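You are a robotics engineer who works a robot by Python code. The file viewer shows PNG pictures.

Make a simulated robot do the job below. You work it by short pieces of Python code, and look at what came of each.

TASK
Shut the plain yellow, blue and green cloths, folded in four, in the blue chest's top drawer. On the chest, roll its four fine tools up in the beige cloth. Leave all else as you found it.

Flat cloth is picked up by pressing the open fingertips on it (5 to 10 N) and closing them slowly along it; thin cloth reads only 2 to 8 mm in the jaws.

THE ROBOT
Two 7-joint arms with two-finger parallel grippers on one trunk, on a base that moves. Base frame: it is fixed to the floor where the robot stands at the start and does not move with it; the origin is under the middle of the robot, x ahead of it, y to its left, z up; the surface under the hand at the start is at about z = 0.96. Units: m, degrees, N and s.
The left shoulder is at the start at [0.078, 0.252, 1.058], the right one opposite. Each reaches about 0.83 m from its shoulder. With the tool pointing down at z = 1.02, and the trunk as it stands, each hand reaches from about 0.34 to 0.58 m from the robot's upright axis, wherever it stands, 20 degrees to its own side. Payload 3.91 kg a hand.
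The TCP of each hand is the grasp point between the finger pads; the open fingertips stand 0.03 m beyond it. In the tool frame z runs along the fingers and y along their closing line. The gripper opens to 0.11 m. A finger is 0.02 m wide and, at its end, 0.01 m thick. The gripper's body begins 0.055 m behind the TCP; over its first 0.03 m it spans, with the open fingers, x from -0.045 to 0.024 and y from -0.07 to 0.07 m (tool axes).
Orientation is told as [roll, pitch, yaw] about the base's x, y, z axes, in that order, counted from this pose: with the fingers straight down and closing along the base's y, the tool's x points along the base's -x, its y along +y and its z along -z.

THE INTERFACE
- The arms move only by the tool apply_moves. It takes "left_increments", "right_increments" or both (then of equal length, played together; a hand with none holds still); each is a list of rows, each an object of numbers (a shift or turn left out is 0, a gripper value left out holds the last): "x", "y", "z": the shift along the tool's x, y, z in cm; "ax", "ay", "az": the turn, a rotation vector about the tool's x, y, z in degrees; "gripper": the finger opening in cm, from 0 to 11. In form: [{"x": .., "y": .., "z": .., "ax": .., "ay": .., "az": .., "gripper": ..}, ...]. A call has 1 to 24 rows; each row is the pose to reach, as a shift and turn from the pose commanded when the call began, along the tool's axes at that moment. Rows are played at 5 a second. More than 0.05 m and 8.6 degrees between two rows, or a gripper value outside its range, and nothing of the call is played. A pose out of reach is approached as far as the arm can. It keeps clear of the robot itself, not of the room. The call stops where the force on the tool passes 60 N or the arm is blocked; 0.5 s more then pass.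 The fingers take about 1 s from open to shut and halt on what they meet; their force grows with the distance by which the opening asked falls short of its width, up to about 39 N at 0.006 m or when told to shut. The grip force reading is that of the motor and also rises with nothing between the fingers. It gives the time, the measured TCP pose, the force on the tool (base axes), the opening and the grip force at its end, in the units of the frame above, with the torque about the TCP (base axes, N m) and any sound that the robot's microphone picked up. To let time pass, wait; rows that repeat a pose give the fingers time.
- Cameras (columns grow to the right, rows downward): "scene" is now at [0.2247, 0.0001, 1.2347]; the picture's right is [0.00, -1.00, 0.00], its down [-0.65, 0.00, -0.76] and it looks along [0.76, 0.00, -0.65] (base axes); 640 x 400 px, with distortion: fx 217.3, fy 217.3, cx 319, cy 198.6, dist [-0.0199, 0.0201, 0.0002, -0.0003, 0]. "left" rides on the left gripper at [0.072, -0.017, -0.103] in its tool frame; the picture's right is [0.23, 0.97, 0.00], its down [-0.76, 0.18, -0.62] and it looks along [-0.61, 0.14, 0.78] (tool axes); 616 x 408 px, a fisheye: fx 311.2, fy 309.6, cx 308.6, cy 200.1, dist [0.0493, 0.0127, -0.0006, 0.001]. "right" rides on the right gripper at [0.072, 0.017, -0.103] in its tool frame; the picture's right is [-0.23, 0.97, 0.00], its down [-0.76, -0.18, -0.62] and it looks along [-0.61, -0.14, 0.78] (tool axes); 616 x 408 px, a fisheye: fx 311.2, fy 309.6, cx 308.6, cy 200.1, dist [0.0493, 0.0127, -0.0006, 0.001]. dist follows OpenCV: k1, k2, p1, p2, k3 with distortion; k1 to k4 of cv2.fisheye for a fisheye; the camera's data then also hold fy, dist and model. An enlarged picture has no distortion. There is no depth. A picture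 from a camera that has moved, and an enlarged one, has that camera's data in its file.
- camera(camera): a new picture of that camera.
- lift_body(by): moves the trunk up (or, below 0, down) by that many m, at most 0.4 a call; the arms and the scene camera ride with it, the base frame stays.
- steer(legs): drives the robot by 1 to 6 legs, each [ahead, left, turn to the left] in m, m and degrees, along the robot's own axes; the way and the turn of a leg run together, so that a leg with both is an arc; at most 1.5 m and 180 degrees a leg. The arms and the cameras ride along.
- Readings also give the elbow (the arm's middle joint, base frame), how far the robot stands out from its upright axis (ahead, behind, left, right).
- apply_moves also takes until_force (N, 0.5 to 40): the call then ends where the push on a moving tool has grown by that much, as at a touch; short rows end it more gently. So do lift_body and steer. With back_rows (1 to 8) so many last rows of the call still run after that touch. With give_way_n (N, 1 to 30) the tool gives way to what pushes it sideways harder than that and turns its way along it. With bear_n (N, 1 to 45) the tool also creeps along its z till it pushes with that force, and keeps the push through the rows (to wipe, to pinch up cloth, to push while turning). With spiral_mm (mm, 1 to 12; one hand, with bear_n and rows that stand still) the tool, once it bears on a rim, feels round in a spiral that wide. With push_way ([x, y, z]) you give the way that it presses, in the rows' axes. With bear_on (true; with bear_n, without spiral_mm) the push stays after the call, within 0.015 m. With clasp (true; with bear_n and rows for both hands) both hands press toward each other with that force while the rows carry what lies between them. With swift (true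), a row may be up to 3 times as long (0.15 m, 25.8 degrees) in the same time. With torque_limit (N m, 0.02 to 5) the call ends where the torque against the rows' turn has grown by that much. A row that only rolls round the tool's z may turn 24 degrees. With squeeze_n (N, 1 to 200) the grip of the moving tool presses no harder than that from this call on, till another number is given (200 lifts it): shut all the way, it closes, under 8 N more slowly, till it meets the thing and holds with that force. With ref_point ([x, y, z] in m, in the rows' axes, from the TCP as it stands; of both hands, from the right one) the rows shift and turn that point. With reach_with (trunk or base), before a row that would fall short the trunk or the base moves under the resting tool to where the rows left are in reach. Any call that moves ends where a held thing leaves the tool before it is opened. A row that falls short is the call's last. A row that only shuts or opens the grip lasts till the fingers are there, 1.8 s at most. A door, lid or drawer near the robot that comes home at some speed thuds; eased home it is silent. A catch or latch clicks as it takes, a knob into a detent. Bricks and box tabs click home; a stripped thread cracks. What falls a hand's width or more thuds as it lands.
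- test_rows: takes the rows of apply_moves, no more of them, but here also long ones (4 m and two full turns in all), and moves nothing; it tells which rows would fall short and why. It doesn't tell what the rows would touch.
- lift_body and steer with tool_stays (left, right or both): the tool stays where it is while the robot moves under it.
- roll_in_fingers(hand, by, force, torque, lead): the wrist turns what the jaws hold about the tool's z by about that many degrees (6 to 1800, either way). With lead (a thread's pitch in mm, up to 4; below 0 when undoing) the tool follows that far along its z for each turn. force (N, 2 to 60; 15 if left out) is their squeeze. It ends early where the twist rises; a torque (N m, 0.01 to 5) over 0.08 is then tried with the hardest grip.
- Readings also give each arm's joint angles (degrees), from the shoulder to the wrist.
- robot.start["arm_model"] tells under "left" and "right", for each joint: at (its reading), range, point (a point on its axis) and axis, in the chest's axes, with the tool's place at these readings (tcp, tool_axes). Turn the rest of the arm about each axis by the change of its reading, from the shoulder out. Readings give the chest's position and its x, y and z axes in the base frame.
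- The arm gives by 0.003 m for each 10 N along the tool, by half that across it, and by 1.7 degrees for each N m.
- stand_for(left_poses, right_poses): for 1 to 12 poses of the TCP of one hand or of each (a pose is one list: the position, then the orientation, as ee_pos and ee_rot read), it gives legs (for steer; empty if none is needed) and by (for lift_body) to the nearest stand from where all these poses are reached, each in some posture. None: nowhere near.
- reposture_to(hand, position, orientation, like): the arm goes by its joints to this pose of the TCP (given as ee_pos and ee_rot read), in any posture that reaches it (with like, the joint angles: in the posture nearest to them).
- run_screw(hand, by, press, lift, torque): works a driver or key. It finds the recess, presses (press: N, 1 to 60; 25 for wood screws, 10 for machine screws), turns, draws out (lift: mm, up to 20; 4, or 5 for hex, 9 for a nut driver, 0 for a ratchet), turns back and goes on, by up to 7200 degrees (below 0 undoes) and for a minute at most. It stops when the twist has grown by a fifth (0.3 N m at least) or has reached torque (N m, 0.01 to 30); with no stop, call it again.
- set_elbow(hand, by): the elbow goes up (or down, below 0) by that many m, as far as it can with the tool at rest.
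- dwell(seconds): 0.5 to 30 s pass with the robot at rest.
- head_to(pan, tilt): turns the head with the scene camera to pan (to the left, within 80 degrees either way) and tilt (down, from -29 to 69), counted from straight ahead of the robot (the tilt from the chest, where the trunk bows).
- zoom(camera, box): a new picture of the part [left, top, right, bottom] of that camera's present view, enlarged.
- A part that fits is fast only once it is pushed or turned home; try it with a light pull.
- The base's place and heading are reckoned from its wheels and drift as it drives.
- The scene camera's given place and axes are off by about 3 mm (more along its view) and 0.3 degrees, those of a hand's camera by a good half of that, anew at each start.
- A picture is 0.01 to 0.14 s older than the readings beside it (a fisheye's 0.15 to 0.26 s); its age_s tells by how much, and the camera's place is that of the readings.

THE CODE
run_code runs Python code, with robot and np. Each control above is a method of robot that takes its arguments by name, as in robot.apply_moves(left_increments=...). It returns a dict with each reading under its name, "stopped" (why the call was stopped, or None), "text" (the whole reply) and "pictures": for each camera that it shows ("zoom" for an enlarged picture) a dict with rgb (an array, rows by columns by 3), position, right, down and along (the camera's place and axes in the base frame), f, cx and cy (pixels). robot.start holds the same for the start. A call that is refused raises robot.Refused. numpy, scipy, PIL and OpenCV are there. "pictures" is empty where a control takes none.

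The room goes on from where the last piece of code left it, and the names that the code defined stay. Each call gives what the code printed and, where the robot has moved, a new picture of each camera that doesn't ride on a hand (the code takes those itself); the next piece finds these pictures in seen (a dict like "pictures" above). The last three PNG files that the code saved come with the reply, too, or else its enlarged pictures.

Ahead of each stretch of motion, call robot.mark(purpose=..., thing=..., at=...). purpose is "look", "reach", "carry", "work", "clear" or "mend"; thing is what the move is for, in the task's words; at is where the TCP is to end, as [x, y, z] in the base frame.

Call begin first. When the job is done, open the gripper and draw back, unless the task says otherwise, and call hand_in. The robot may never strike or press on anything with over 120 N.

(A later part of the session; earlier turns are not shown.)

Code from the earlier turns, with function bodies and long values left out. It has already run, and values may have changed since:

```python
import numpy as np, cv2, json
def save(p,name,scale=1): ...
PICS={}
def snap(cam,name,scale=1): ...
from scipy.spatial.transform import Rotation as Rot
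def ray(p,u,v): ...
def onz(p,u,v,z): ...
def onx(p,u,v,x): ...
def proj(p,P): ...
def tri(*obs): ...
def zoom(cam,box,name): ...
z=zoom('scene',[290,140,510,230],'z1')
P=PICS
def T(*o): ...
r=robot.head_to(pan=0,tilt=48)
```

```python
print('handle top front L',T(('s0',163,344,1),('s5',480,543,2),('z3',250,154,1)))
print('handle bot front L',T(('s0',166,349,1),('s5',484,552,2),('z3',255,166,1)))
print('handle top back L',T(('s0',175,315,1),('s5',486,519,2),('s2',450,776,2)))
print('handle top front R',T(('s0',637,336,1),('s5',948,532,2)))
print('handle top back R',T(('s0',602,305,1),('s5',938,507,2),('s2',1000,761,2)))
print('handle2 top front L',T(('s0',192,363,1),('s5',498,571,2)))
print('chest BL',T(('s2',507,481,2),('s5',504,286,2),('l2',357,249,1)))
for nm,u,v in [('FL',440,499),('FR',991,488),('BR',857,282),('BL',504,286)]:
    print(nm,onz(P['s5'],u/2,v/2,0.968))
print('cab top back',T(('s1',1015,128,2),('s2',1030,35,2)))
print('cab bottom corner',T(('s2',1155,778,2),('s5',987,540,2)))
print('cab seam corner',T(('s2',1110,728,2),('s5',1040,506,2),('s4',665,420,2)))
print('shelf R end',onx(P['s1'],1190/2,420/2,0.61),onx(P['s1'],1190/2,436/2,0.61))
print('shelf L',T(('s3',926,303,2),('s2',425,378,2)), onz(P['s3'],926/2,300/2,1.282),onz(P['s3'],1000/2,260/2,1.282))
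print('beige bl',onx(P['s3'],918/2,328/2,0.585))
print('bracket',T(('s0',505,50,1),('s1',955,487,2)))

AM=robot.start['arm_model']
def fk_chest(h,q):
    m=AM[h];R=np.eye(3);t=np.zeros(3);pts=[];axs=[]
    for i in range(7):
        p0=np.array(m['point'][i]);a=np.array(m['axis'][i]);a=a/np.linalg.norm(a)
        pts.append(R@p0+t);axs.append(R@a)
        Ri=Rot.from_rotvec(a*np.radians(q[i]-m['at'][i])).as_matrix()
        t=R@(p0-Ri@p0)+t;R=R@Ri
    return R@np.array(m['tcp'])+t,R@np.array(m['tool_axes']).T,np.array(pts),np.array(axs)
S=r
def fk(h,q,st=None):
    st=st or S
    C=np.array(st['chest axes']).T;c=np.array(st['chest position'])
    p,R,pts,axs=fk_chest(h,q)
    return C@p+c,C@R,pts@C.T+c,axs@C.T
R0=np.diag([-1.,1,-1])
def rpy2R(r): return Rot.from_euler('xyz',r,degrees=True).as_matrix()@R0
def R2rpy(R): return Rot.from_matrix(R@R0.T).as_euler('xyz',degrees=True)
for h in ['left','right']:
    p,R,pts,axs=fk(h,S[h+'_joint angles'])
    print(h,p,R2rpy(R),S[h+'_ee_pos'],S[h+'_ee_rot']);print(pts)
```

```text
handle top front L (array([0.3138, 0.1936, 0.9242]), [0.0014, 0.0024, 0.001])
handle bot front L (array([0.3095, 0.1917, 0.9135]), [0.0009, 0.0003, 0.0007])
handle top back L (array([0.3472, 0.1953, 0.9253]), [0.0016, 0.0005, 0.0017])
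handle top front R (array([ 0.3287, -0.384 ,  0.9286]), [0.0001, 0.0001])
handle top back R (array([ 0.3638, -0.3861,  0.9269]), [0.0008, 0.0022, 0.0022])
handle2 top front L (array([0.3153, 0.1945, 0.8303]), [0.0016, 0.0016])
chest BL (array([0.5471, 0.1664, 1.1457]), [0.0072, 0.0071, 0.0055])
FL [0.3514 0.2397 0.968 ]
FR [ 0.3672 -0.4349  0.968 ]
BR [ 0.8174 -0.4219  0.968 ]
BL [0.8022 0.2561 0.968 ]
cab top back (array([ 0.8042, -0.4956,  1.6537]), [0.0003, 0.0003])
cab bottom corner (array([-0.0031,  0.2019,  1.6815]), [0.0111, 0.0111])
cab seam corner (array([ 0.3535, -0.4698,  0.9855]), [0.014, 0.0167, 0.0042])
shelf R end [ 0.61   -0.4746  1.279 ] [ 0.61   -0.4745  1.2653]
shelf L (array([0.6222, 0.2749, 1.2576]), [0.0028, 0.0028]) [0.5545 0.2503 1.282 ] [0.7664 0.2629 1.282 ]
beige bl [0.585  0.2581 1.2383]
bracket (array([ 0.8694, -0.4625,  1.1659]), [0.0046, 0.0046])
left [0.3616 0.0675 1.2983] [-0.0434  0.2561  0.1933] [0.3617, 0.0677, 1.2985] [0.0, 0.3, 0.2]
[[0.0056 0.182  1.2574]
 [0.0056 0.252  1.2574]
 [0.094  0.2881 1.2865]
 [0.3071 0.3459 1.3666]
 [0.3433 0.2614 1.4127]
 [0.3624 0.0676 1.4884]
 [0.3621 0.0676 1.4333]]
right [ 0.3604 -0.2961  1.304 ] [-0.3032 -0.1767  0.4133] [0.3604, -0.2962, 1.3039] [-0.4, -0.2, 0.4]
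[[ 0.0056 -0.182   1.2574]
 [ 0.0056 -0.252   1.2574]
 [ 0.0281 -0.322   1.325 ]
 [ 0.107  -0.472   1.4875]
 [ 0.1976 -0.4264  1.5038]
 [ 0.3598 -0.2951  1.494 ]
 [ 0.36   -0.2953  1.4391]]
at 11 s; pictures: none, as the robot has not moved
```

```python
from scipy.spatial.transform import Slerp
from scipy.optimize import least_squares
print('cab front edge',[ (lambda o,d:o+d*(-0.505-o[1])/d[1])(*ray(P['s4'],u/2,v/2)) for u,v in [(668,100),(665,420),(686,60),(684,420)]])
def ori(zd,xd):
    z=np.array(zd,float);z/=np.linalg.norm(z);x=np.array(xd,float);x=x-z*(x@z);x/=np.linalg.norm(x)
    return np.stack([x,np.cross(z,x),z],1)
def fwd(pitch,yaw=0,cam=1):
    # fingers point ahead, pitched up by pitch, yawed left by yaw; closing in the vertical plane; camera to left (1) or right (-1)
    a=np.radians(pitch)
    return Rot.from_euler('z',yaw,degrees=True).as_matrix()@ori([np.cos(a),0,np.sin(a)],[0,cam,0])
def ik(h,p,R,q0,w=0.002,st=None):
    rg=np.array(AM[h]['range'])
    def f(q):
        pp,RR,_,_=fk(h,q,st)
        return np.r_[(pp-p)*10,Rot.from_matrix(RR@R.T).as_rotvec()*2,w*np.radians(q-q0)]
    s=least_squares(f,np.clip(q0,rg[:,0]+3.01,rg[:,1]-3.01),bounds=(rg[:,0]+3,rg[:,1]-3))
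    return s.x,np.linalg.norm(s.fun[:6])
def allik(h,p,R,n=40,st=None):
    rg=np.array(AM[h]['range']);out=[]
    rs=np.random.RandomState(0)
    for i in range(n):
        q0=rg[:,0]+(0.15+0.7*rs.rand(7))*(rg[:,1]-rg[:,0])
        q,e=ik(h,np.array(p),R,q0,st=st)
        if e<0.01: out.append(q)
    out.sort(key=lambda q:(q[5]>0,fk(h,q,st)[2][3][2]))
    for q in out[::max(1,len(out)//10)]: print('  ',np.round(q),'elbow',fk(h,q,st)[2][3].round(2))
    return out
for nm,h,p,R in [('L handle','left',[0.318,0.14,0.917],fwd(-10,-30,1)),('L handle open','left',[0.14,0.14,0.917],fwd(-10,-30,1)),
 ('L flap yel','left',[0.575,-0.225,1.18],fwd(35,-20,1)),('L lay','left',[0.46,0.195,0.98],fwd(-45,0,1)),
 ('R flap yel cam in','right',[0.585,-0.44,1.2],fwd(35,-10,1)),('R lay cam in','right',[0.46,-0.03,0.98],fwd(-45,0,1)),('R lay cam out','right',[0.46,-0.03,0.98],fwd(-45,0,-1)),
 ('R pinch','right',[0.535,0.08,0.985],R0),('L pinch','left',[0.535,0.08,0.985],R0)]:
    print(nm);allik(h,p,R,24)
```

```text
cab front edge [array([ 0.3954, -0.505 ,  1.3979]), array([ 0.3772, -0.505 ,  0.9509]), array([ 0.3753, -0.505 ,  1.4314]), array([ 0.3399, -0.505 ,  0.9732])]
L handle
   [ -22.   21.  -17.  126.   29.  -13. -111.] elbow [-0.12  0.36  0.97]
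   [-21.  24. -19. 126.  15. -11. -94.] elbow [-0.12  0.38  0.97]
   [-20.  26. -21. 126.   7. -11. -86.] elbow [-0.11  0.39  0.97]
   [-18.  30. -24. 126. -16. -11. -60.] elbow [-0.1   0.41  0.98]
   [-17.  32. -26. 126. -27. -12. -48.] elbow [-0.09  0.42  0.98]
   [-13.  38. -33. 126. -46. -17. -25.] elbow [-0.07  0.44  0.99]
   [ -6.  44. -42. 126. -57. -24.  -9.] elbow [-0.03  0.47  1.01]
   [ 19.  55. -73. 126. -64. -42.  10.] elbow [0.06 0.51 1.05]
   [ 36.  56. -92. 126. -64. -51.  15.] elbow [0.1  0.51 1.07]
   [-17.  32. -27. 126. 152.  12. 133.] elbow [-0.09  0.42  0.98]
   [ -7.  43. -40. 126. 124.  22. 169.] elbow [-0.04  0.47  1.01]
L handle open
   [ -0.  59. -87. 133. -93. -58.  12.] elbow [-0.02  0.52  1.06]
   [ -4.  59. -82. 133. -94. -56.  12.] elbow [-0.03  0.52  1.06]
   [-18.  57. -67. 133. -97. -48.  13.] elbow [-0.07  0.51  1.07]
   [ -35.   50.  -46.  133. -105.  -35.   17.] elbow [-0.14  0.49  1.07]
   [-58.  13. -11. 133. 133. -17. 129.] elbow [-0.28  0.32  1.1 ]
   [-59. -20.   7. 133.  97. -50. 156.] elbow [-0.27  0.14  1.11]
   [  -2.   59.  -84.  133.   86.   57. -168.] elbow [-0.03  0.52  1.06]
   [ -54.   26.  -19.  133.   13.   12. -108.] elbow [-0.25  0.39  1.09]
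   [ -55.   25.  -19.  133.    8.   12. -103.] elbow [-0.25  0.39  1.09]
   [-56.  21. -16. 133. -15.  12. -81.] elbow [-0.26  0.37  1.09]
   [-57.  19. -14. 133. -29.  13. -68.] elbow [-0.27  0.35  1.09]
   [-58.  13. -11. 133. -49.  17. -50.] elbow [-0.28  0.32  1.1 ]
L flap yel
L lay
   [ 16.   0. -11. 124.  -6. -87. -81.] elbow [0.08 0.25 0.93]
   [ 16.   2. -12. 124.  -6. -88. -79.] elbow [0.08 0.26 0.93]
   [ 19.  11. -18. 124.  -1. -88. -69.] elbow [0.1  0.31 0.94]
   [  14.  -19.    1.  124.  -14.  -84. -101.] elbow [0.07 0.15 0.95]
   [  14.  -20.    1.  124.  -15.  -83. -102.] elbow [0.07 0.14 0.95]
   [ 23.  20. -25. 124.   3. -88. -58.] elbow [0.11 0.35 0.96]
   [ 29.  30. -35. 124.   8. -87. -46.] elbow [0.14 0.4  0.99]
   [ 34.  36. -42. 124.  11. -86. -39.] elbow [0.15 0.43 1.01]
   [ 34.  36. -43. 124.  11. -86. -38.] elbow [0.15 0.43 1.02]
   [ 41.  40. -51. 124.  14. -84. -31.] elbow [0.17 0.45 1.04]
   [ 46.  43. -57. 124.  16. -83. -27.] elbow [0.18 0.46 1.06]
   [ 52.  46. -64. 124.  17. -81. -21.] elbow [0.19 0.47 1.08]
   [ 58.  47. -72. 124.  19. -80. -16.] elbow [0.2  0.48 1.11]
   [  59.   48.  -73.  124. -161.   79.  164.] elbow [0.2  0.48 1.11]
   [  64.   48.  -79.  124. -160.   78.  168.] elbow [0.21 0.48 1.13]
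   [  97.   45. -117.  124. -156.   69. -169.] elbow [0.26 0.47 1.24]
R flap yel cam in
   [  29.   25.    3.   93. -123.  -12. -127.] elbow [ 0.14 -0.39  0.99]
   [  31.   42.  -17.   93.  -91.  -31. -143.] elbow [ 0.13 -0.47  1.04]
   [ 56. -20.  62.  93.  76. -51. -16.] elbow [ 0.25 -0.16  1.05]
   [  36.   50.  -29.   93.  -84.  -40. -142.] elbow [ 0.14 -0.5   1.07]
   [  61.   62.  -69.   93.  -70.  -59. -136.] elbow [ 0.16 -0.53  1.16]
   [106. -14. 131.  93.  35. -94. -46.] elbow [ 0.33 -0.19  1.28]
   [30. 18. 10. 93. 16.  8. 87.] elbow [ 0.15 -0.36  0.98]
   [29. 26.  2. 93. 62. 14. 49.] elbow [ 0.14 -0.4   0.99]
   [29. 29. -2. 93. 71. 17. 44.] elbow [ 0.14 -0.41  1.  ]
   [29. 34. -7. 93. 78. 22. 40.] elbow [ 0.13 -0.43  1.01]
   [29. 35. -8. 93. 80. 23. 39.] elbow [ 0.13 -0.44  1.01]
   [ 45.  57. -45.  93. 103.  49.  40.] elbow [ 0.14 -0.52  1.11]
R lay cam in
   [ 24.  -7. -36. 110. -22. -90. 120.] elbow [ 0.12 -0.19  0.95]
   [ 16. -20. -26. 110. -31. -83. 106.] elbow [ 0.08 -0.13  0.96]
   [ 16. -20. -26. 110. -31. -83. 106.] elbow [ 0.08 -0.13  0.96]
   [ 16. -20. -26. 110. -31. -83. 106.] elbow [ 0.08 -0.13  0.96]
   [ 42.  10. -56. 110.  -3. -96. 146.] elbow [ 0.21 -0.29  0.99]
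   [  85.   19. -102.  110.   28.  -85. -169.] elbow [ 0.32 -0.33  1.18]
   [ 27.  -4. -39. 110. 161.  91. -56.] elbow [ 0.13 -0.21  0.95]
   [ 17. -19. -26. 110. 150.  83. -74.] elbow [ 0.08 -0.13  0.96]
   [  71.   20.  -87.  110. -161.   91.   -3.] elbow [ 0.29 -0.34  1.11]
   [  71.   20.  -87.  110. -161.   91.   -3.] elbow [ 0.29 -0.34  1.11]
R lay cam out
   [ 21. -12. -32. 110. -26. -87. -66.] elbow [ 0.1  -0.17  0.95]
   [ 19. -15. -30. 110. -27. -86. -69.] elbow [ 0.09 -0.15  0.95]
   [ 19. -15. -29. 110. -28. -86. -69.] elbow [ 0.09 -0.15  0.95]
   [ 28.  -2. -40. 110. -17. -92. -54.] elbow [ 0.14 -0.22  0.95]
   [ 16. -20. -26. 110. -31. -83. -74.] elbow [ 0.08 -0.13  0.96]
   [ 16. -20. -26. 110. -31. -83. -74.] elbow [ 0.08 -0.13  0.96]
   [ 16. -20. -26. 110. -31. -83. -74.] elbow [ 0.08 -0.13  0.96]
   [ 39.   8. -52. 110.  -6. -96. -38.] elbow [ 0.19 -0.28  0.98]
   [ 40.   9. -54. 110.  -5. -96. -36.] elbow [ 0.2  -0.28  0.99]
   [ 45.  12. -59. 110.  -0. -96. -30.] elbow [ 0.22 -0.3   1.  ]
   [ 50.  15. -65. 110.   4. -96. -24.] elbow [ 0.24 -0.31  1.02]
   [ 56.  17. -71. 110.   8. -95. -18.] elbow [ 0.25 -0.32  1.05]
   [ 67.  20. -83. 110.  17. -92.  -6.] elbow [ 0.29 -0.34  1.1 ]
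   [ 17. -18. -27. 110. 150.  84. 107.] elbow [ 0.08 -0.13  0.95]
   [ 16. -20. -26. 110. 149.  83. 106.] elbow [ 0.08 -0.13  0.96]
   [ 16. -20. -26. 110. 149.  83. 106.] elbow [ 0.08 -0.13  0.96]
   [ 16. -20. -26. 110. 149.  83. 106.] elbow [ 0.08 -0.13  0.96]
   [ 16. -20. -26. 110. 149.  83. 106.] elbow [ 0.08 -0.13  0.96]
   [ 114.    4. -134.  110. -137.   65. -140.] elbow [ 0.33 -0.25  1.33]
R pinch
   [ 77. -20. -50.  33.  40. -96.  43.] elbow [ 0.3  -0.12  1.17]
   [ 77. -20. -50.  33.  40. -96.  43.] elbow [ 0.3  -0.12  1.17]
   [ 77. -20. -50.  33.  40. -96.  43.] elbow [ 0.3  -0.12  1.17]
   [ 77. -20. -50.  33.  40. -96.  43.] elbow [ 0.3  -0.12  1.17]
   [ 77. -20. -50.  33.  40. -96.  43.] elbow [ 0.3  -0.12  1.17]
   [ 77. -20. -50.  33.  40. -96.  43.] elbow [ 0.3  -0.12  1.17]
   [ 77. -20. -50.  33.  40. -96.  43.] elbow [ 0.3  -0.12  1.17]
   [ 77. -20. -50.  33.  40. -96.  43.] elbow [ 0.3  -0.12  1.17]
   [ 77. -20. -50.  33.  40. -96.  43.] elbow [ 0.3  -0.12  1.17]
   [ 89. -16. -91.  33.  85. -84.  50.] elbow [ 0.31 -0.13  1.21]
   [  80.  -18.  -62.   33. -126.   93. -134.] elbow [ 0.3  -0.12  1.18]
   [  84.  -16.  -75.   33. -113.   89. -132.] elbow [ 0.31 -0.13  1.19]
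   [  96.  -17. -114.   33.  -71.   76. -131.] elbow [ 0.31 -0.13  1.24]
   [ 101.  -20. -130.   33.  -52.   71. -134.] elbow [ 0.31 -0.12  1.26]
L pinch
   [  62.    2.  -38.   69.   34. -112.   37.] elbow [0.29 0.24 1.08]
   [  62.    2.  -38.   69.   34. -112.   37.] elbow [0.29 0.24 1.08]
   [  62.    2.  -38.   69.   34. -112.   37.] elbow [0.29 0.24 1.08]
   [  62.    2.  -38.   69.   34. -112.   37.] elbow [0.29 0.24 1.08]
   [  62.    2.  -38.   69.   34. -112.   37.] elbow [0.29 0.24 1.08]
   [  62.    2.  -38.   69.   34. -112.   37.] elbow [0.29 0.24 1.08]
   [  62.    2.  -38.   69.   34. -112.   37.] elbow [0.29 0.24 1.08]
   [  62.    2.  -38.   69.   34. -112.   37.] elbow [0.29 0.24 1.08]
   [  62.    2.  -38.   69.   34. -112.   37.] elbow [0.29 0.24 1.08]
   [  70.    9.  -54.   69.   52. -105.   46.] elbow [0.31 0.28 1.12]
   [ 93.  15. -98.  69.  89. -80.  54.] elbow [0.33 0.31 1.23]
   [  72.   10.  -59.   69. -124.  102. -133.] elbow [0.31 0.29 1.13]
   [  84.   15.  -82.   69. -104.   90. -127.] elbow [0.33 0.31 1.18]
   [ 101.   13. -112.   69.  -79.   72. -127.] elbow [0.34 0.3  1.27]
   [ 114.    4. -138.   69.  -52.   57. -134.] elbow [0.33 0.26 1.33]
at 11 s; pictures: none, as the robot has not moved
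```

```python
snap('left','l3',2);snap('right','r3',2)
for z in [0.7,0.8,0.9]:
    print(z,'counter corner r2',onz(P['r2'],194,8,z),onz(P['r2'],213,66,z),'s5',onz(P['s5'],962/2,535/2,z),onz(P['s5'],1000/2,618/2,z))
    print('  bench corner l2',onz(P['l2'],410,3,z),onz(P['l2'],595,68,z))
```

```text
0.7 counter corner r2 [ 0.2635 -0.5316  0.7   ] [ 0.4031 -0.5349  0.7   ] s5 [ 0.4282 -0.5788  0.7   ] [ 0.2925 -0.5688  0.7   ]
  bench corner l2 [0.2583 0.2644 0.7   ] [0.1946 0.8376 0.7   ]
0.8 counter corner r2 [ 0.2668 -0.4959  0.8   ] [ 0.3867 -0.4987  0.8   ] s5 [ 0.3827 -0.5005  0.8   ] [ 0.2655 -0.4918  0.8   ]
  bench corner l2 [0.2627 0.2339 0.8   ] [0.2081 0.7254 0.8   ]
0.9 counter corner r2 [ 0.2702 -0.4601  0.9   ] [ 0.3702 -0.4625  0.9   ] s5 [ 0.3373 -0.4222  0.9   ] [ 0.2384 -0.4149  0.9   ]
  bench corner l2 [0.2671 0.2035 0.9   ] [0.2216 0.6133 0.9   ]
at 11 s; pictures: l3.png, r3.png
```

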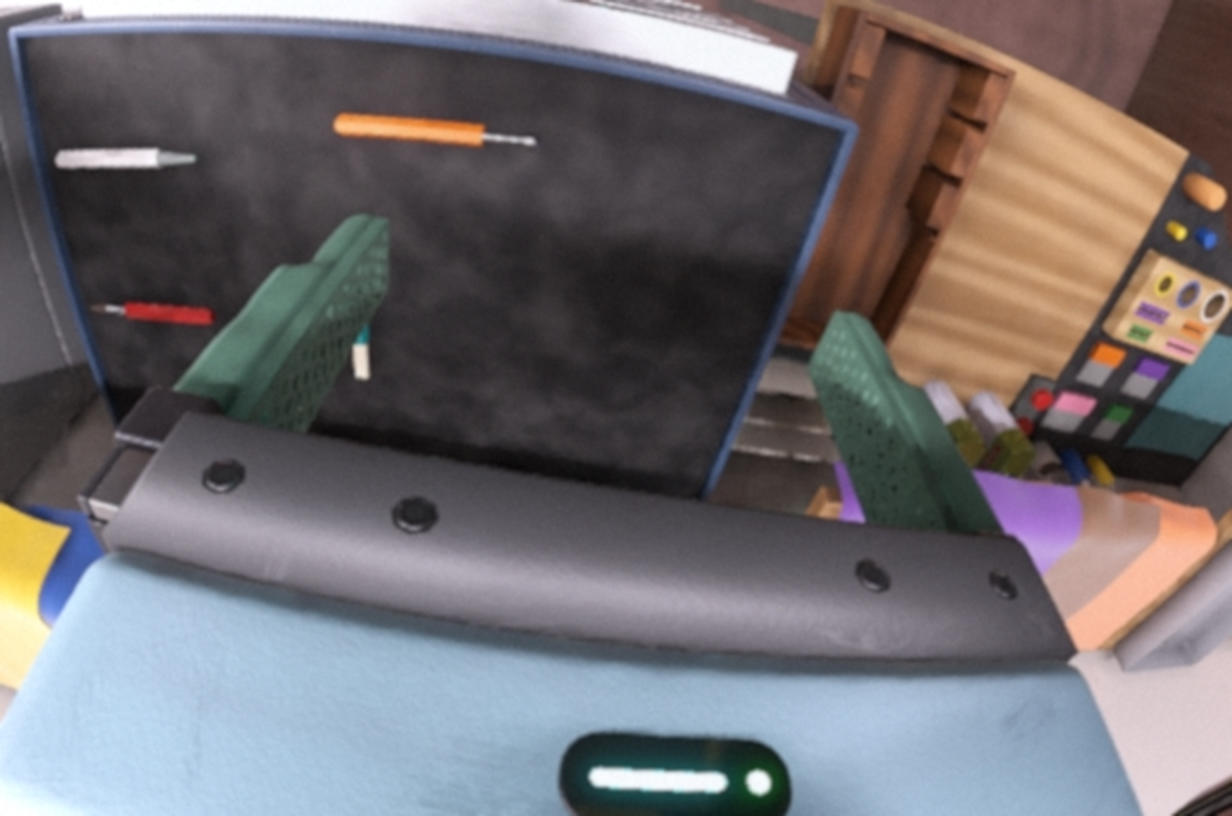

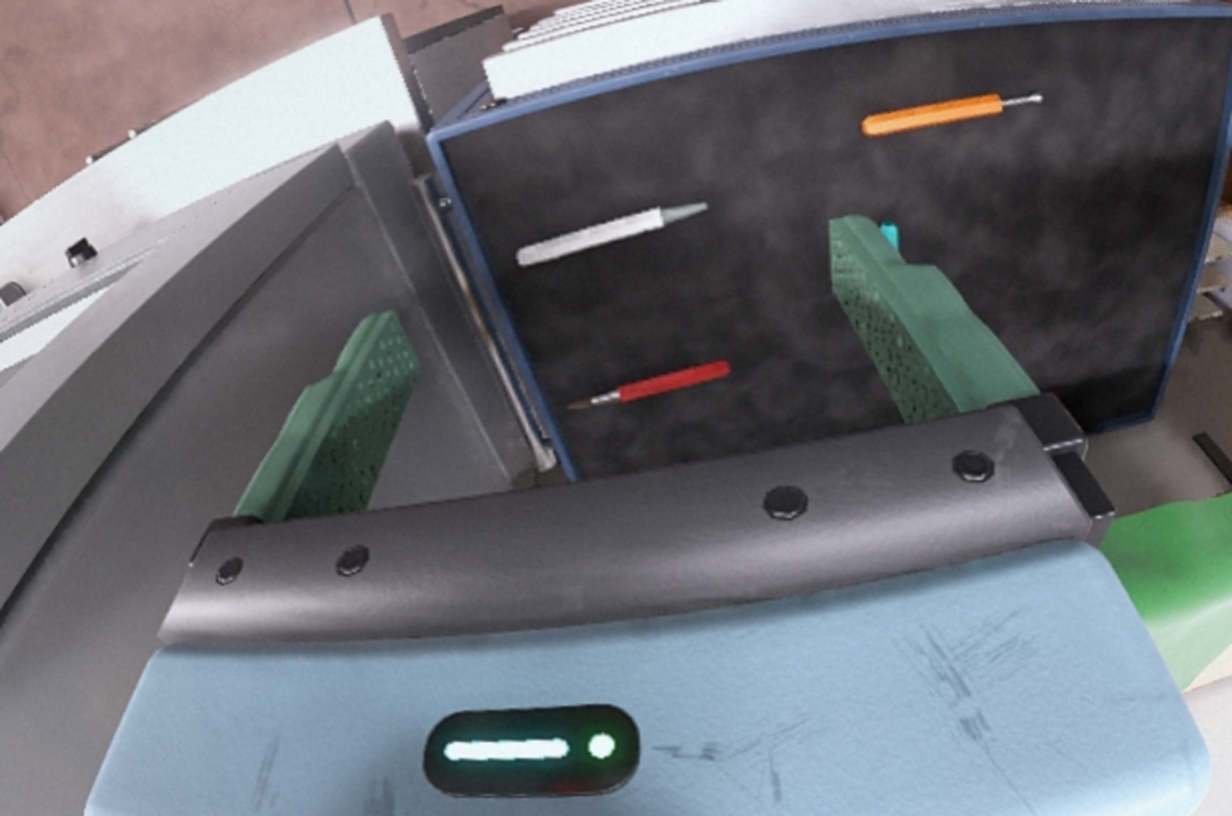

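```python
from scipy.interpolate import PchipInterpolator
def upd(r):
    global S
    if 'left_ee_pos' in r: S=r
    return r
def pose(h): return np.array(S[h+'_ee_pos']),rpy2R(S[h+'_ee_rot'])
def brief(r=None):
    r=r or S
    print('t',r['time'],'stopped:',r['stopped'],'base',r['robot x, y, heading'],'chest',r['chest position'],'out',r['stands out'])
    for h in ['left','right']:
        p=np.array(r[h+'_ee_pos']);R=rpy2R(r[h+'_ee_rot'])
        print(' ',h[0].upper(),p,'tip',p+0.03*R[:,2],'z',R[:,2].round(2),'x',R[:,0].round(2),'w',r[h+'_gripper_width'],'gf',r[h+'_grasp_force'],'F',r[h+'_wrist_force'])
        print('     q',r[h+'_joint angles'],'elb',r[h+'_elbow'])
    known=('time','left_','right_','trunk','robot x','stands','chest','head')
    for l in r['text'].split('\n'):
        if not l.startswith(known): print('  !',l)
def tip(p,R): return np.array(p,float)-0.03*R[:,2]   # TCP for a fingertip place
def mkpath(L=None,Rr=None,step=0.04,astep=7.5,ease=True):
    # waypoints: (p,R,gripper_cm or None)
    W={h:w for h,w in (('left',L),('right',Rr)) if w}
    n=len(next(iter(W.values())))
    full={}
    for h,w in W.items():
        p,R=pose(h);g=GR[h];lst=[(p,R,g)]
        for x in w:
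            pp=lst[-1][0] if x[0] is None else np.array(x[0],float)
            RR=lst[-1][1] if x[1] is None else x[1]
            gg=lst[-1][2] if len(x)<3 or x[2] is None else x[2]
            lst.append((pp,RR,gg))
        full[h]=lst
    st=np.broadcast_to(step,(n,))
    cost=[max(max(np.linalg.norm(l[i+1][0]-l[i][0])/st[i],np.degrees(Rot.from_matrix(l[i+1][1]@l[i][1].T).magnitude())/astep,0.3) for l in full.values()) for i in range(n)]
    s=np.r_[0,np.cumsum(cost)]
    N=int(np.ceil(s[-1]))
    while True:
        if ease and N>=3:
            wts=np.r_[0.55,np.ones(N-1),0.45];ts=np.cumsum(wts)/wts.sum()*s[-1]
        else: ts=np.linspace(0,s[-1],N+1)[1:]
        ts=np.minimum(ts,s[-1]);out={};ok=True
        for h,l in full.items():
            pp=PchipInterpolator(s,np.array([x[0] for x in l]))(ts)
            RR=Slerp(s,Rot.from_matrix(np.array([x[1] for x in l])))(ts).as_matrix()
            gg=np.interp(ts,s,[x[2] for x in l])
            out[h]=list(zip(pp,RR,gg))
            pa=np.vstack([l[0][0],pp]);Ra=Rot.from_matrix(np.concatenate([[l[0][1]],RR]))
            if np.linalg.norm(np.diff(pa,axis=0),axis=1).max()>0.048 or np.degrees((Ra[1:]*Ra[:-1].inv()).magnitude()).max()>8.3: ok=False
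        if ok: return out
        N+=1
GR={'left':11.,'right':11.}
def rows(h,pts,base=None):
    p0,Rb=base or pose(h);o=[]
    for p,R,g in pts:
        d=Rb.T@(p-p0)*100;a=Rot.from_matrix(Rb.T@R).as_rotvec(degrees=True)
        o.append(dict(x=float(d[0]),y=float(d[1]),z=float(d[2]),ax=float(a[0]),ay=float(a[1]),az=float(a[2]),gripper=float(np.clip(g,0,11))))
    return o
def play(path,quiet=False,**kw):
    N=len(next(iter(path.values())));k=int(np.ceil(N/24));ed=np.linspace(0,N,k+1).round().astype(int)
    for a,b in zip(ed[:-1],ed[1:]):
        r=upd(robot.apply_moves(**{h+'_increments':rows(h,pts[a:b]) for h,pts in path.items()},**kw))
        for h,pts in path.items(): GR[h]=float(pts[b-1][2])
        short=max(np.linalg.norm(pose(h)[0]-pts[b-1][0]) for h,pts in path.items())
        if r['stopped'] or (short>0.015 and b<N): 
            print('ENDED EARLY',r['stopped'],short);break
    if not quiet: brief(r)
    return r
def test(path):
    N=len(next(iter(path.values())));idx=np.unique(np.linspace(0,N-1,min(N,24)).round().astype(int))
    r=robot.test_rows(**{h+'_increments':rows(h,[pts[i] for i in idx]) for h,pts in path.items()})
    print(N,'rows:',r['text']);return r
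def go(L=None,Rr=None,step=0.04,astep=7.5,quiet=False,**kw): return play(mkpath(L,Rr,step,astep),quiet,**kw)
def grip(left=None,right=None,n=1,quiet=False,**kw):
    a={}
    for h,g in (('left',left),('right',right)):
        if g is not None: a[h+'_increments']=[{'gripper':g}]*n;GR[h]=g
    r=upd(robot.apply_moves(**a,**kw))
    if not quiet: brief(r)
    return r
pa=mkpath([([0.27,0.17,1.10],fwd(-70,-20,1),8),([0.25,0.18,0.93],fwd(-10,-30,1),5),([0.318,0.14,0.917],fwd(-10,-30,1),5)])
r=test(pa);print(r.keys())
```

```text
26 rows: left hand would fall short: row 11, 12, 13, 14, 15, 16, 17, 18, 19, 20, 21, 22, 23, 24 (row 11: joint 4 at its end (1 is at the shoulder); short by 0.004 m and 1.0 degrees; another posture of the arm reaches the last pose; with reach_with the robot looks for a place from which the rows are in reach)
dict_keys(['stopped', 'text', 'left hand would fall short', 'pictures'])
at 11 s; pictures: scene
```

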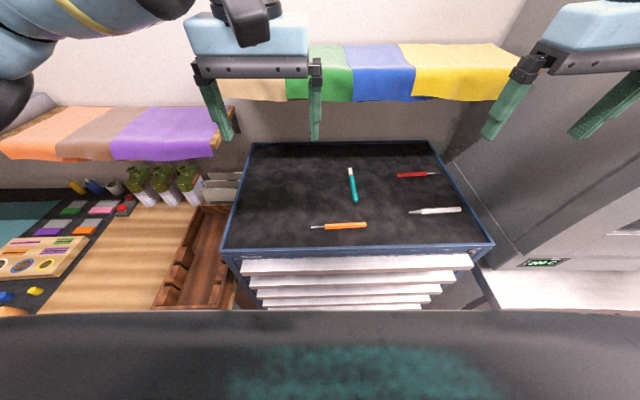

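```python
pa=mkpath([([0.39,0.12,1.17],fwd(-80,0,1),9),([0.40,0.14,1.06],fwd(-35,-15,1),7),([0.28,0.17,1.0],fwd(-10,-25,1),6),([0.255,0.18,0.925],fwd(-10,-30,1),5),([0.318,0.14,0.917],fwd(-10,-30,1),5)])
r=test(pa)
pa=mkpath([([0.39,0.12,1.17],fwd(-80,0,1),9)])
r=test(pa)
```

```text
28 rows: left hand would fall short: row 18, 19, 20, 21, 22 (row 18: joint 4 at its end (1 is at the shoulder); short by 0.018 m and 4.0 degrees; another posture of the arm reaches the last pose; with reach_with the robot looks for a place from which the rows are in reach)
14 rows: every row is in reach
at 11 s; pictures: scene
```

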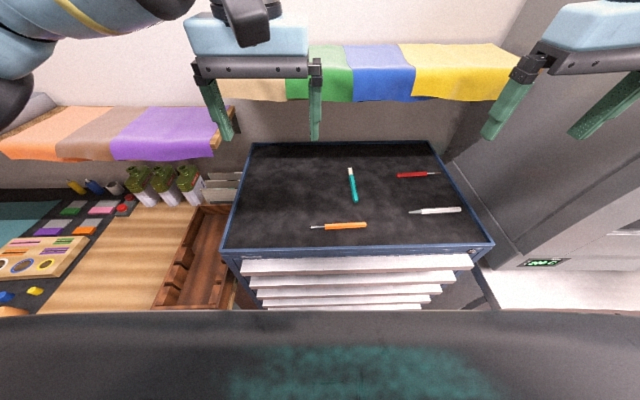

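```python
robot.mark(purpose='reach',thing="the top drawer's handle",at=[0.318,0.14,0.917])
play(pa)
snap('left','l4',2);snap('scene','s6',2)
```

```text
t 14.4 stopped: None base [0.0024, 0.003, 0.2] chest [-0.0134, 0.0001, 1.2593] out [0.45, 0.28, 0.48, 0.55]
  L [0.3903 0.1196 1.1703] tip [0.3955 0.1195 1.1407] z [ 0.17 -0.   -0.99] x [ 0.  1. -0.] w 0.0911 gf 0.0 F [-0.1, -0.4, 0.5]
     q [108.3, 34.9, -83.4, 116.5, 93.3, -95.8, -8.3] elb [0.291, 0.418, 1.3118]
  R [ 0.3604 -0.2963  1.3043] tip [ 0.3605 -0.2965  1.2743] z [ 0.   -0.01 -1.  ] x [-1.   -0.01 -0.  ] w 0.11 gf 0.0 F [0.0, -0.1, -0.5]
     q [-10.2, 135.4, 38.1, 107.4, -46.3, 87.6, -141.3] elb [0.1071, -0.4721, 1.4869]
  ! left joints allow a turn about the tool's z of: [160.0, -180.0]
at 14 s; pictures: scene, l4.png, s6.png
```

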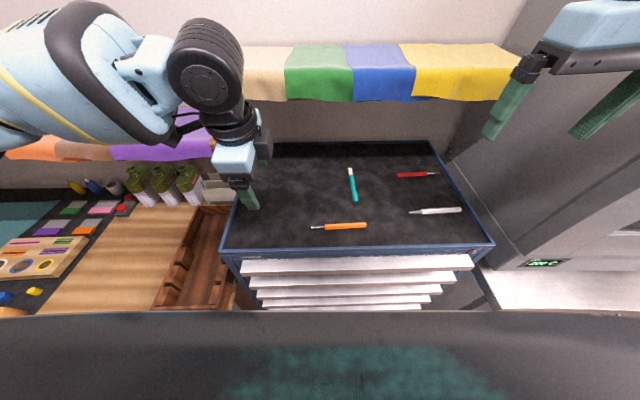

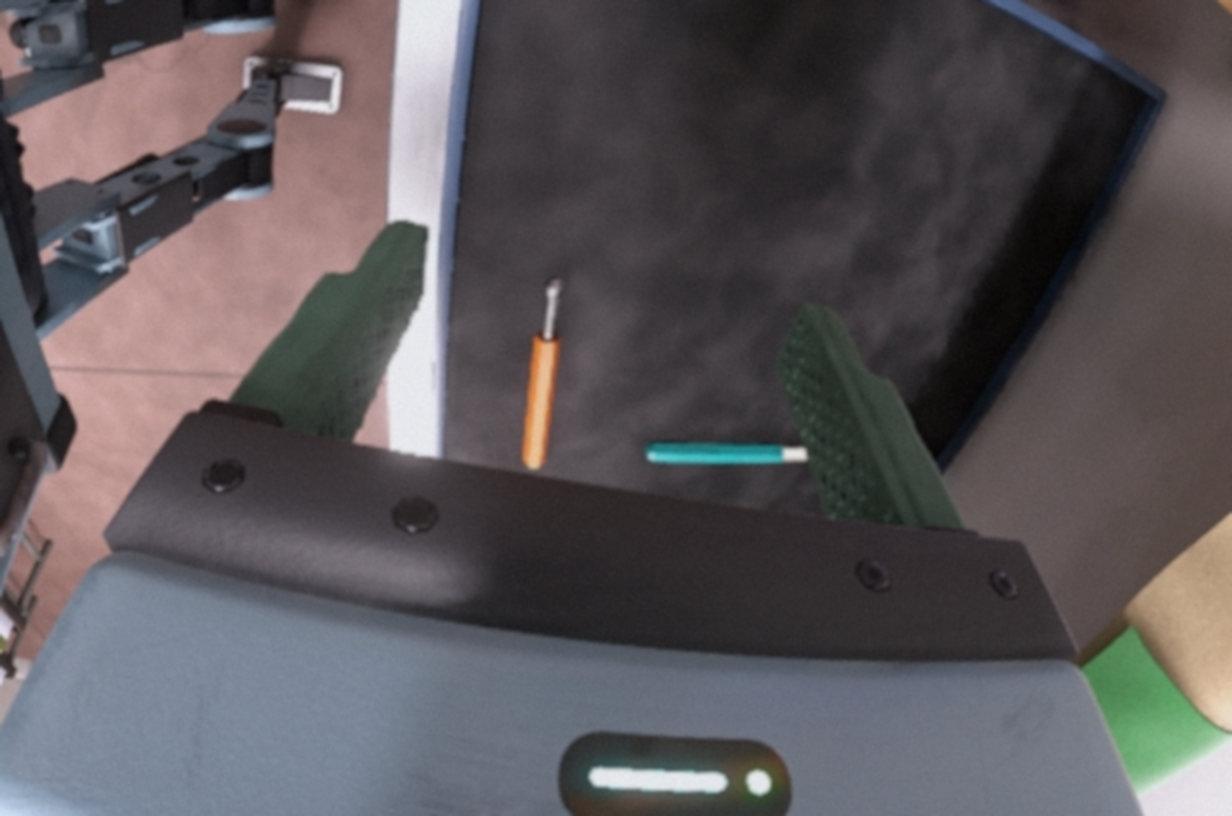

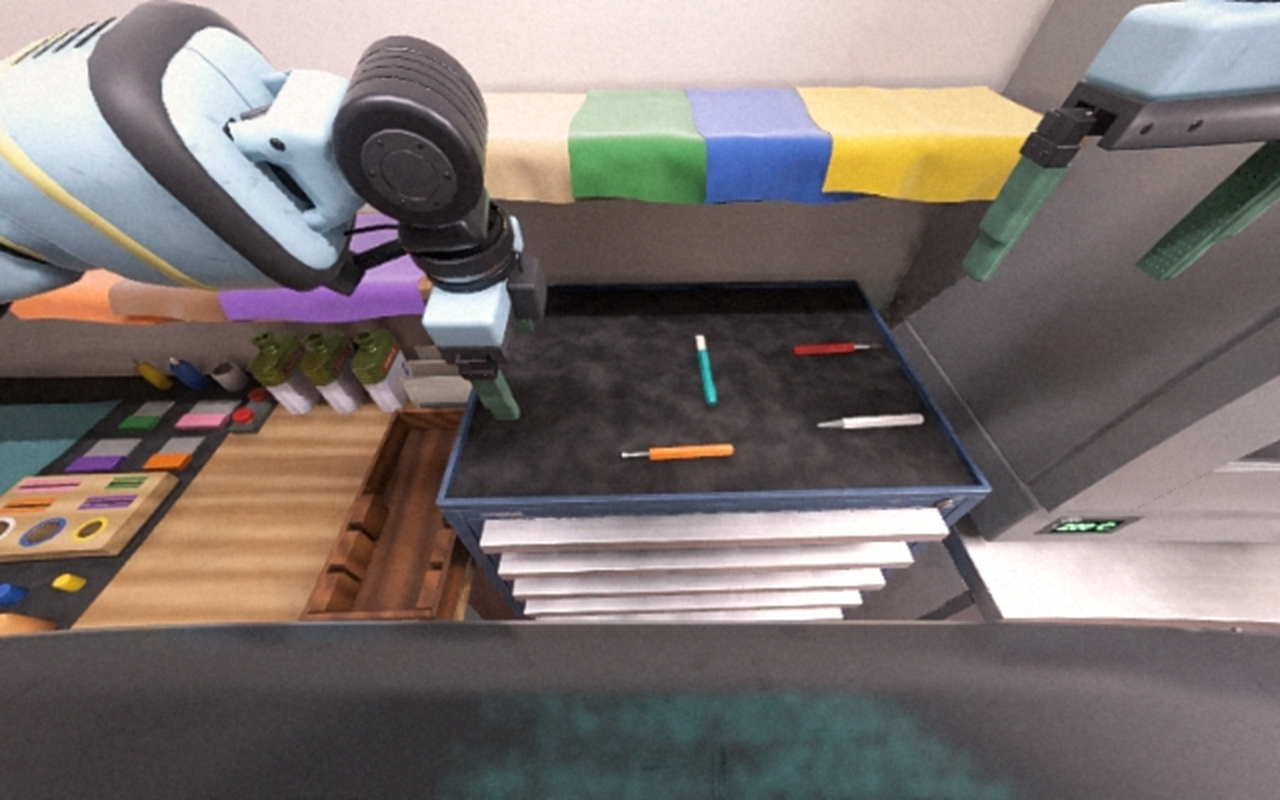

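```python
def ony(p,u,v,y):
    o,d=ray(p,u,v); return o+d*(y-o[1])/d[1]
p=P['l4']
print('foot',onz(p,340/2,65/2,0.02),onz(p,335/2,112/2,0.02),onz(p,245/2,60/2,0.02))
for y in [-0.08,-0.1,-0.13]:
    print(y,'knee',ony(p,272/2,150/2,y),'hip',ony(p,120/2,235/2,y),'torso',ony(p,75/2,415/2,y),ony(p,30/2,250/2,y))
print('torso y0',ony(p,30/2,200/2,0),ony(p,5/2,100/2,0.05))
print('handle edge',[onz(p,u/2,v/2,0.926) for u,v in [(398,5),(388,215),(391,450)]])
print('orange',T(('l4',534,468,2),('s6',733,450,2),('s0',402,247,1)),T(('l4',555,280,2),('s6',621,454,2),('s0',303,252,1)))
print('teal',T(('l4',647,453,2),('s6',712,405,2),('s0',379,211,1)))
print('BL',T(('l4',1164,92,2),('s5',504,286,2)))
print('green bl',T(('l4',1132,628,2),('s6',573,197,2),('s1',548,479,2)))
print('handle', T(('l3',783,93,2),('s5',486,519,2),('s0',175,315,1)),T(('l3',797,53,2),('s5',480,543,2),('s0',163,344,1)))
print('handle R', T(('r3',494,99,2),('s5',938,507,2),('s0',602,305,1)),T(('r3',484,59,2),('s5',948,532,2),('s0',637,336,1)))
```

```text
foot [ 0.0865 -0.0572  0.02  ] [ 0.0811 -0.1517  0.02  ] [-0.103  -0.0576  0.02  ]
-0.08 knee [ 0.1004 -0.08    0.4813] hip [ 0.0226 -0.08    0.74  ] torso [ 0.1114 -0.08    0.9879] [-0.0597 -0.08    0.7752]
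-0.1 knee [ 0.0816 -0.1     0.4234] hip [-0.0019 -0.1     0.7012] torso [ 0.0934 -0.1     0.9672] [-0.0902 -0.1     0.7389]
-0.13 knee [ 0.0535 -0.13    0.3366] hip [-0.0386 -0.13    0.6428] torso [ 0.0665 -0.13    0.9362] [-0.1359 -0.13    0.6844]
torso y0 [0.0081 0.     0.8405] [-0.0876  0.05    0.7294]
handle edge [array([0.309 , 0.1575, 0.926 ]), array([0.3126, 0.0389, 0.926 ]), array([ 0.3164, -0.1523,  0.926 ])]
orange (array([ 0.4221, -0.1223,  0.9698]), [0.0038, 0.0018, 0.002]) (array([0.414 , 0.0251, 0.9693]), [0.0059, 0.0038, 0.0022])
teal (array([ 0.5012, -0.1043,  0.9682]), [0.0041, 0.0019, 0.0024])
BL (array([0.78  , 0.2509, 0.9767]), [0.006, 0.006])
green bl (array([0.5763, 0.0723, 1.2307]), [0.0047, 0.0019, 0.0029])
handle (array([0.3386, 0.186 , 0.9417]), [0.0013, 0.0024, 0.0017]) (array([0.3082, 0.1865, 0.9389]), [0.0016, 0.003, 0.0027])
handle R (array([ 0.3618, -0.3914,  0.9239]), [0.0063, 0.0033, 0.0032]) (array([ 0.3283, -0.3894,  0.9244]), [0.0048, 0.0032, 0.0017])
at 14 s; pictures: none, as the robot has not moved
```

```python
def pl(p,R): return [float(x) for x in np.r_[p,R2rpy(R)]]
def shifted(dy,dx=0):
    st=dict(S);st['chest position']=list(np.array(S['chest position'])+[dx,dy,0]);return st
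def best(h,p,R,st):
    rg=np.array(AM[h]['range']);rs=np.random.RandomState(1);bs=None
    for i in range(10):
        q0=np.array([50,25,-50,90,0,-60,-40.])+rs.randn(7)*[20,15,25,10,40,30,40]
        q,e=ik(h,np.array(p),R,q0,st=st)
        if e<0.01:
            m=np.min(np.minimum(q-rg[:,0],rg[:,1]-q))
            if bs is None or m>bs[0]: bs=(m,q)
    return None if bs is None else (np.round(bs[1]).astype(int).tolist(),fk(h,bs[1],st)[2][3].round(2).tolist())
cases=[('L flap yel y-25','left',[0.565,-0.215,1.18],fwd(35,-25,1)),('L flap yel y-10','left',[0.565,-0.215,1.18],fwd(35,-10,1)),
('L lay','left',[0.46,0.195,0.98],fwd(-45,-20,1)),('R flap','right',[0.565,-0.42,1.19],fwd(35,-12,-1)),
('R lay y0','right',[0.46,-0.03,0.98],fwd(-45,0,-1)),('R lay far y0','right',[0.58,-0.03,1.09],fwd(-35,0,-1)),('R lay far y-12','right',[0.58,-0.03,1.09],fwd(-35,-12,-1)),
('L pinch','left',[0.535,0.08,0.985],R0),('L drawer','left',[0.265,0.1,0.89],R0),('L drawer r','left',[0.265,-0.25,0.89],R0)]
for dy in [-0.08,-0.14,-0.2]:
    print('base y',dy)
    for nm,h,p,R in cases: print('  ',nm,best(h,p,R,shifted(dy)))
print(robot.stand_for(left_poses=[pl(p,R) for nm,h,p,R in cases if h=='left'][:1]+[pl(p,R) for nm,h,p,R in cases if h=='left'][2:5],right_poses=[pl(p,R) for nm,h,p,R in cases if h=='right'][:3])['text'])
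```

```text
base y -0.08
   L flap yel y-25 ([73, -2, -89, 70, -70, -61, 33], [0.31, 0.13, 1.12])
   L flap yel y-10 ([72, -8, -88, 65, -65, -72, 21], [0.3, 0.1, 1.11])
   L lay ([20, 45, -19, 122, 37, -67, -73], [0.08, 0.4, 1.03])
   R flap ([56, 54, -65, 103, -67, -66, 24], [0.18, -0.58, 1.12])
   R lay y0 ([75, 6, -92, 99, 22, -92, 2], [0.31, -0.34, 1.13])
   R lay far y0 ([86, 4, -85, 83, 23, -82, -9], [0.33, -0.32, 1.19])
   R lay far y-12 ([87, -2, -85, 76, 23, -91, -2], [0.33, -0.29, 1.19])
   L pinch ([69, 21, -55, 76, 57, -104, 43], [0.3, 0.27, 1.12])
   L drawer ([30, 40, -53, 131, 44, -106, 67], [0.13, 0.37, 1.01])
   L drawer r ([42, -19, -69, 81, 27, -108, 77], [0.19, 0.04, 1.01])
base y -0.14
   L flap yel y-25 ([71, 9, -86, 81, -72, -59, 32], [0.3, 0.13, 1.11])
   L flap yel y-10 ([70, 3, -85, 77, -67, -71, 18], [0.3, 0.1, 1.1])
   L lay ([14, 47, -7, 118, 46, -64, -83], [0.06, 0.35, 1.03])
   R flap ([57, 46, -66, 104, -66, -70, 17], [0.2, -0.61, 1.1])
   R lay y0 ([76, -4, -92, 88, 23, -91, 2], [0.31, -0.34, 1.13])
   R lay far y0 ([87, -7, -85, 71, 23, -81, -9], [0.33, -0.32, 1.19])
   R lay far y-12 ([87, -13, -85, 62, 22, -88, -3], [0.32, -0.29, 1.2])
   L pinch ([69, 29, -56, 78, 61, -102, 39], [0.28, 0.25, 1.13])
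   L drawer ([24, 49, -43, 133, 47, -102, 59], [0.09, 0.35, 1.04])
   L drawer r ([41, -8, -69, 95, 30, -112, 78], [0.19, 0.04, 0.99])
base y -0.2
   L flap yel y-25 ([69, 18, -83, 89, -74, -57, 33], [0.29, 0.13, 1.1])
   L flap yel y-10 ([67, 13, -82, 87, -69, -68, 18], [0.29, 0.1, 1.09])
   L lay ([10, 43, 6, 113, 53, -67, -97], [0.04, 0.28, 1.02])
   R flap ([59, 38, -69, 103, -67, -73, 10], [0.23, -0.64, 1.09])
   R lay y0 ([76, -15, -92, 74, 23, -88, 1], [0.3, -0.34, 1.14])
   R lay far y0 ([87, -19, -85, 54, 23, -77, -11], [0.31, -0.32, 1.2])
   R lay far y-12 None
   L pinch ([69, 35, -56, 78, 64, -100, 33], [0.27, 0.22, 1.13])
   L drawer ([29, 65, -50, 132, 55, -87, 58], [0.08, 0.35, 1.11])
   L drawer r ([43, 2, -70, 106, 36, -112, 81], [0.2, 0.04, 0.99])
legs: [[0.075, -0.075, 0.0]]
by: 0.0
at 14 s; pictures: scene
```

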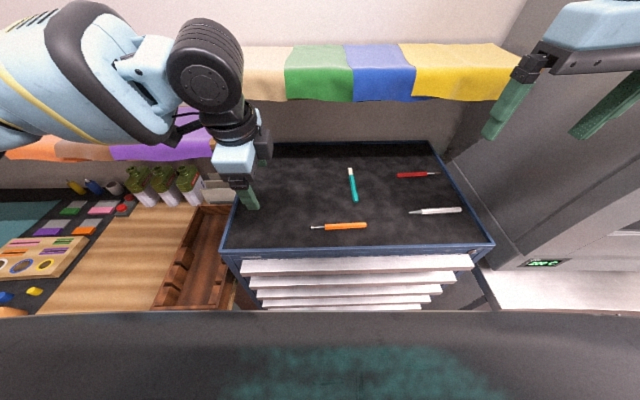

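```python
def ok(h,p,R,dy=0,dx=0):
    r=robot.stand_for(**{h+'_poses':[pl(np.array(p)-[dx,dy,0],R)]})
    return r.get('legs'),r.get('by')
for dy in [-0.08,-0.12,-0.16]:
    print('base y',dy)
    for nm,h,p,R in cases: print('  ',nm,ok(h,p,R,dy))
```

```text
base y -0.08
   L flap yel y-25 ([], -0.1)
   L flap yel y-10 ([], -0.1)
   L lay ([], 0.0)
   R flap ([], 0.0)
   R lay y0 ([], 0.0)
   R lay far y0 ([], 0.0)
   R lay far y-12 ([[0.0, 0.075, 0.0]], 0.0)
   L pinch ([], -0.1)
   L drawer ([], 0.0)
   L drawer r ([], -0.1)
base y -0.12
   L flap yel y-25 ([], -0.1)
   L flap yel y-10 ([], -0.1)
   L lay ([], 0.0)
   R flap ([], 0.0)
   R lay y0 ([[0.075, 0.0, 0.0]], 0.0)
   R lay far y0 ([[0.0, 0.075, 0.0]], 0.0)
   R lay far y-12 ([[0.0, 0.0, 15.0]], 0.0)
   L pinch ([], -0.1)
   L drawer ([], 0.0)
   L drawer r ([], 0.0)
base y -0.16
   L flap yel y-25 ([], 0.0)
   L flap yel y-10 ([], -0.1)
   L lay ([], 0.0)
   R flap ([], 0.0)
   R lay y0 ([[0.075, 0.0, 0.0]], 0.0)
   R lay far y0 ([[0.0, 0.0, 15.0]], 0.0)
   R lay far y-12 ([[0.0, 0.15, 0.0]], 0.0)
   L pinch ([], -0.1)
   L drawer ([], 0.0)
   L drawer r ([], 0.0)
at 14 s; pictures: scene
```

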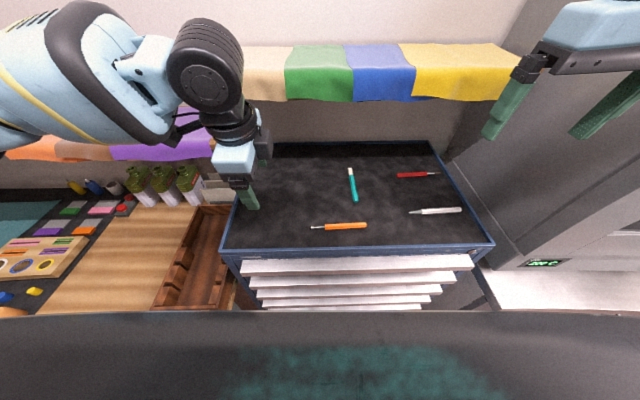

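```python
robot.mark(purpose='reach',thing="the top drawer's handle",at=[0.318,0.14,0.917])
r=upd(robot.steer(legs=[[0,-0.07,0]]));brief()
snap('scene','s7',2);snap('left','l5');snap('right','r5')
pa=mkpath([([0.39,0.12,1.07],fwd(-40,-20,1),7),([0.29,0.17,1.0],fwd(-15,-30,1),6),([0.26,0.18,0.935],fwd(-10,-30,1),5),([0.318,0.14,0.92],fwd(-10,-30,1),5)])
r=test(pa)
```

```text
t 16.1 stopped: None base [0.0012, -0.0697, -0.0] chest [-0.0135, -0.072, 1.2596] out [0.45, 0.28, 0.48, 0.56]
  L [0.3902 0.0478 1.1701] tip [0.3954 0.0477 1.1405] z [ 0.17 -0.   -0.99] x [-0.  1. -0.] w 0.0911 gf 0.0 F [-0.2, -0.7, 0.4]
     q [108.3, 34.9, -83.4, 116.5, 93.3, -95.8, -8.2] elb [0.2911, 0.3469, 1.312]
  R [ 0.3605 -0.3683  1.3037] tip [ 0.3606 -0.3685  1.2737] z [ 0.   -0.01 -1.  ] x [-1.   -0.01 -0.  ] w 0.11 gf 0.1 F [-0.6, -0.1, 0.2]
     q [-10.3, 135.4, 38.1, 107.4, -46.3, 87.6, -141.3] elb [0.107, -0.543, 1.487]
15 rows: left hand would fall short: row 8, 9, 10, 11, 12, 13, 14 (row 8: joint 4 at its end (1 is at the shoulder); short by 0.029 m and 7.0 degrees; another posture of the arm reaches the last pose; with reach_with the robot looks for a place from which the rows are in reach)
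at 16 s; pictures: scene, s7.png, l5.png, r5.png
```

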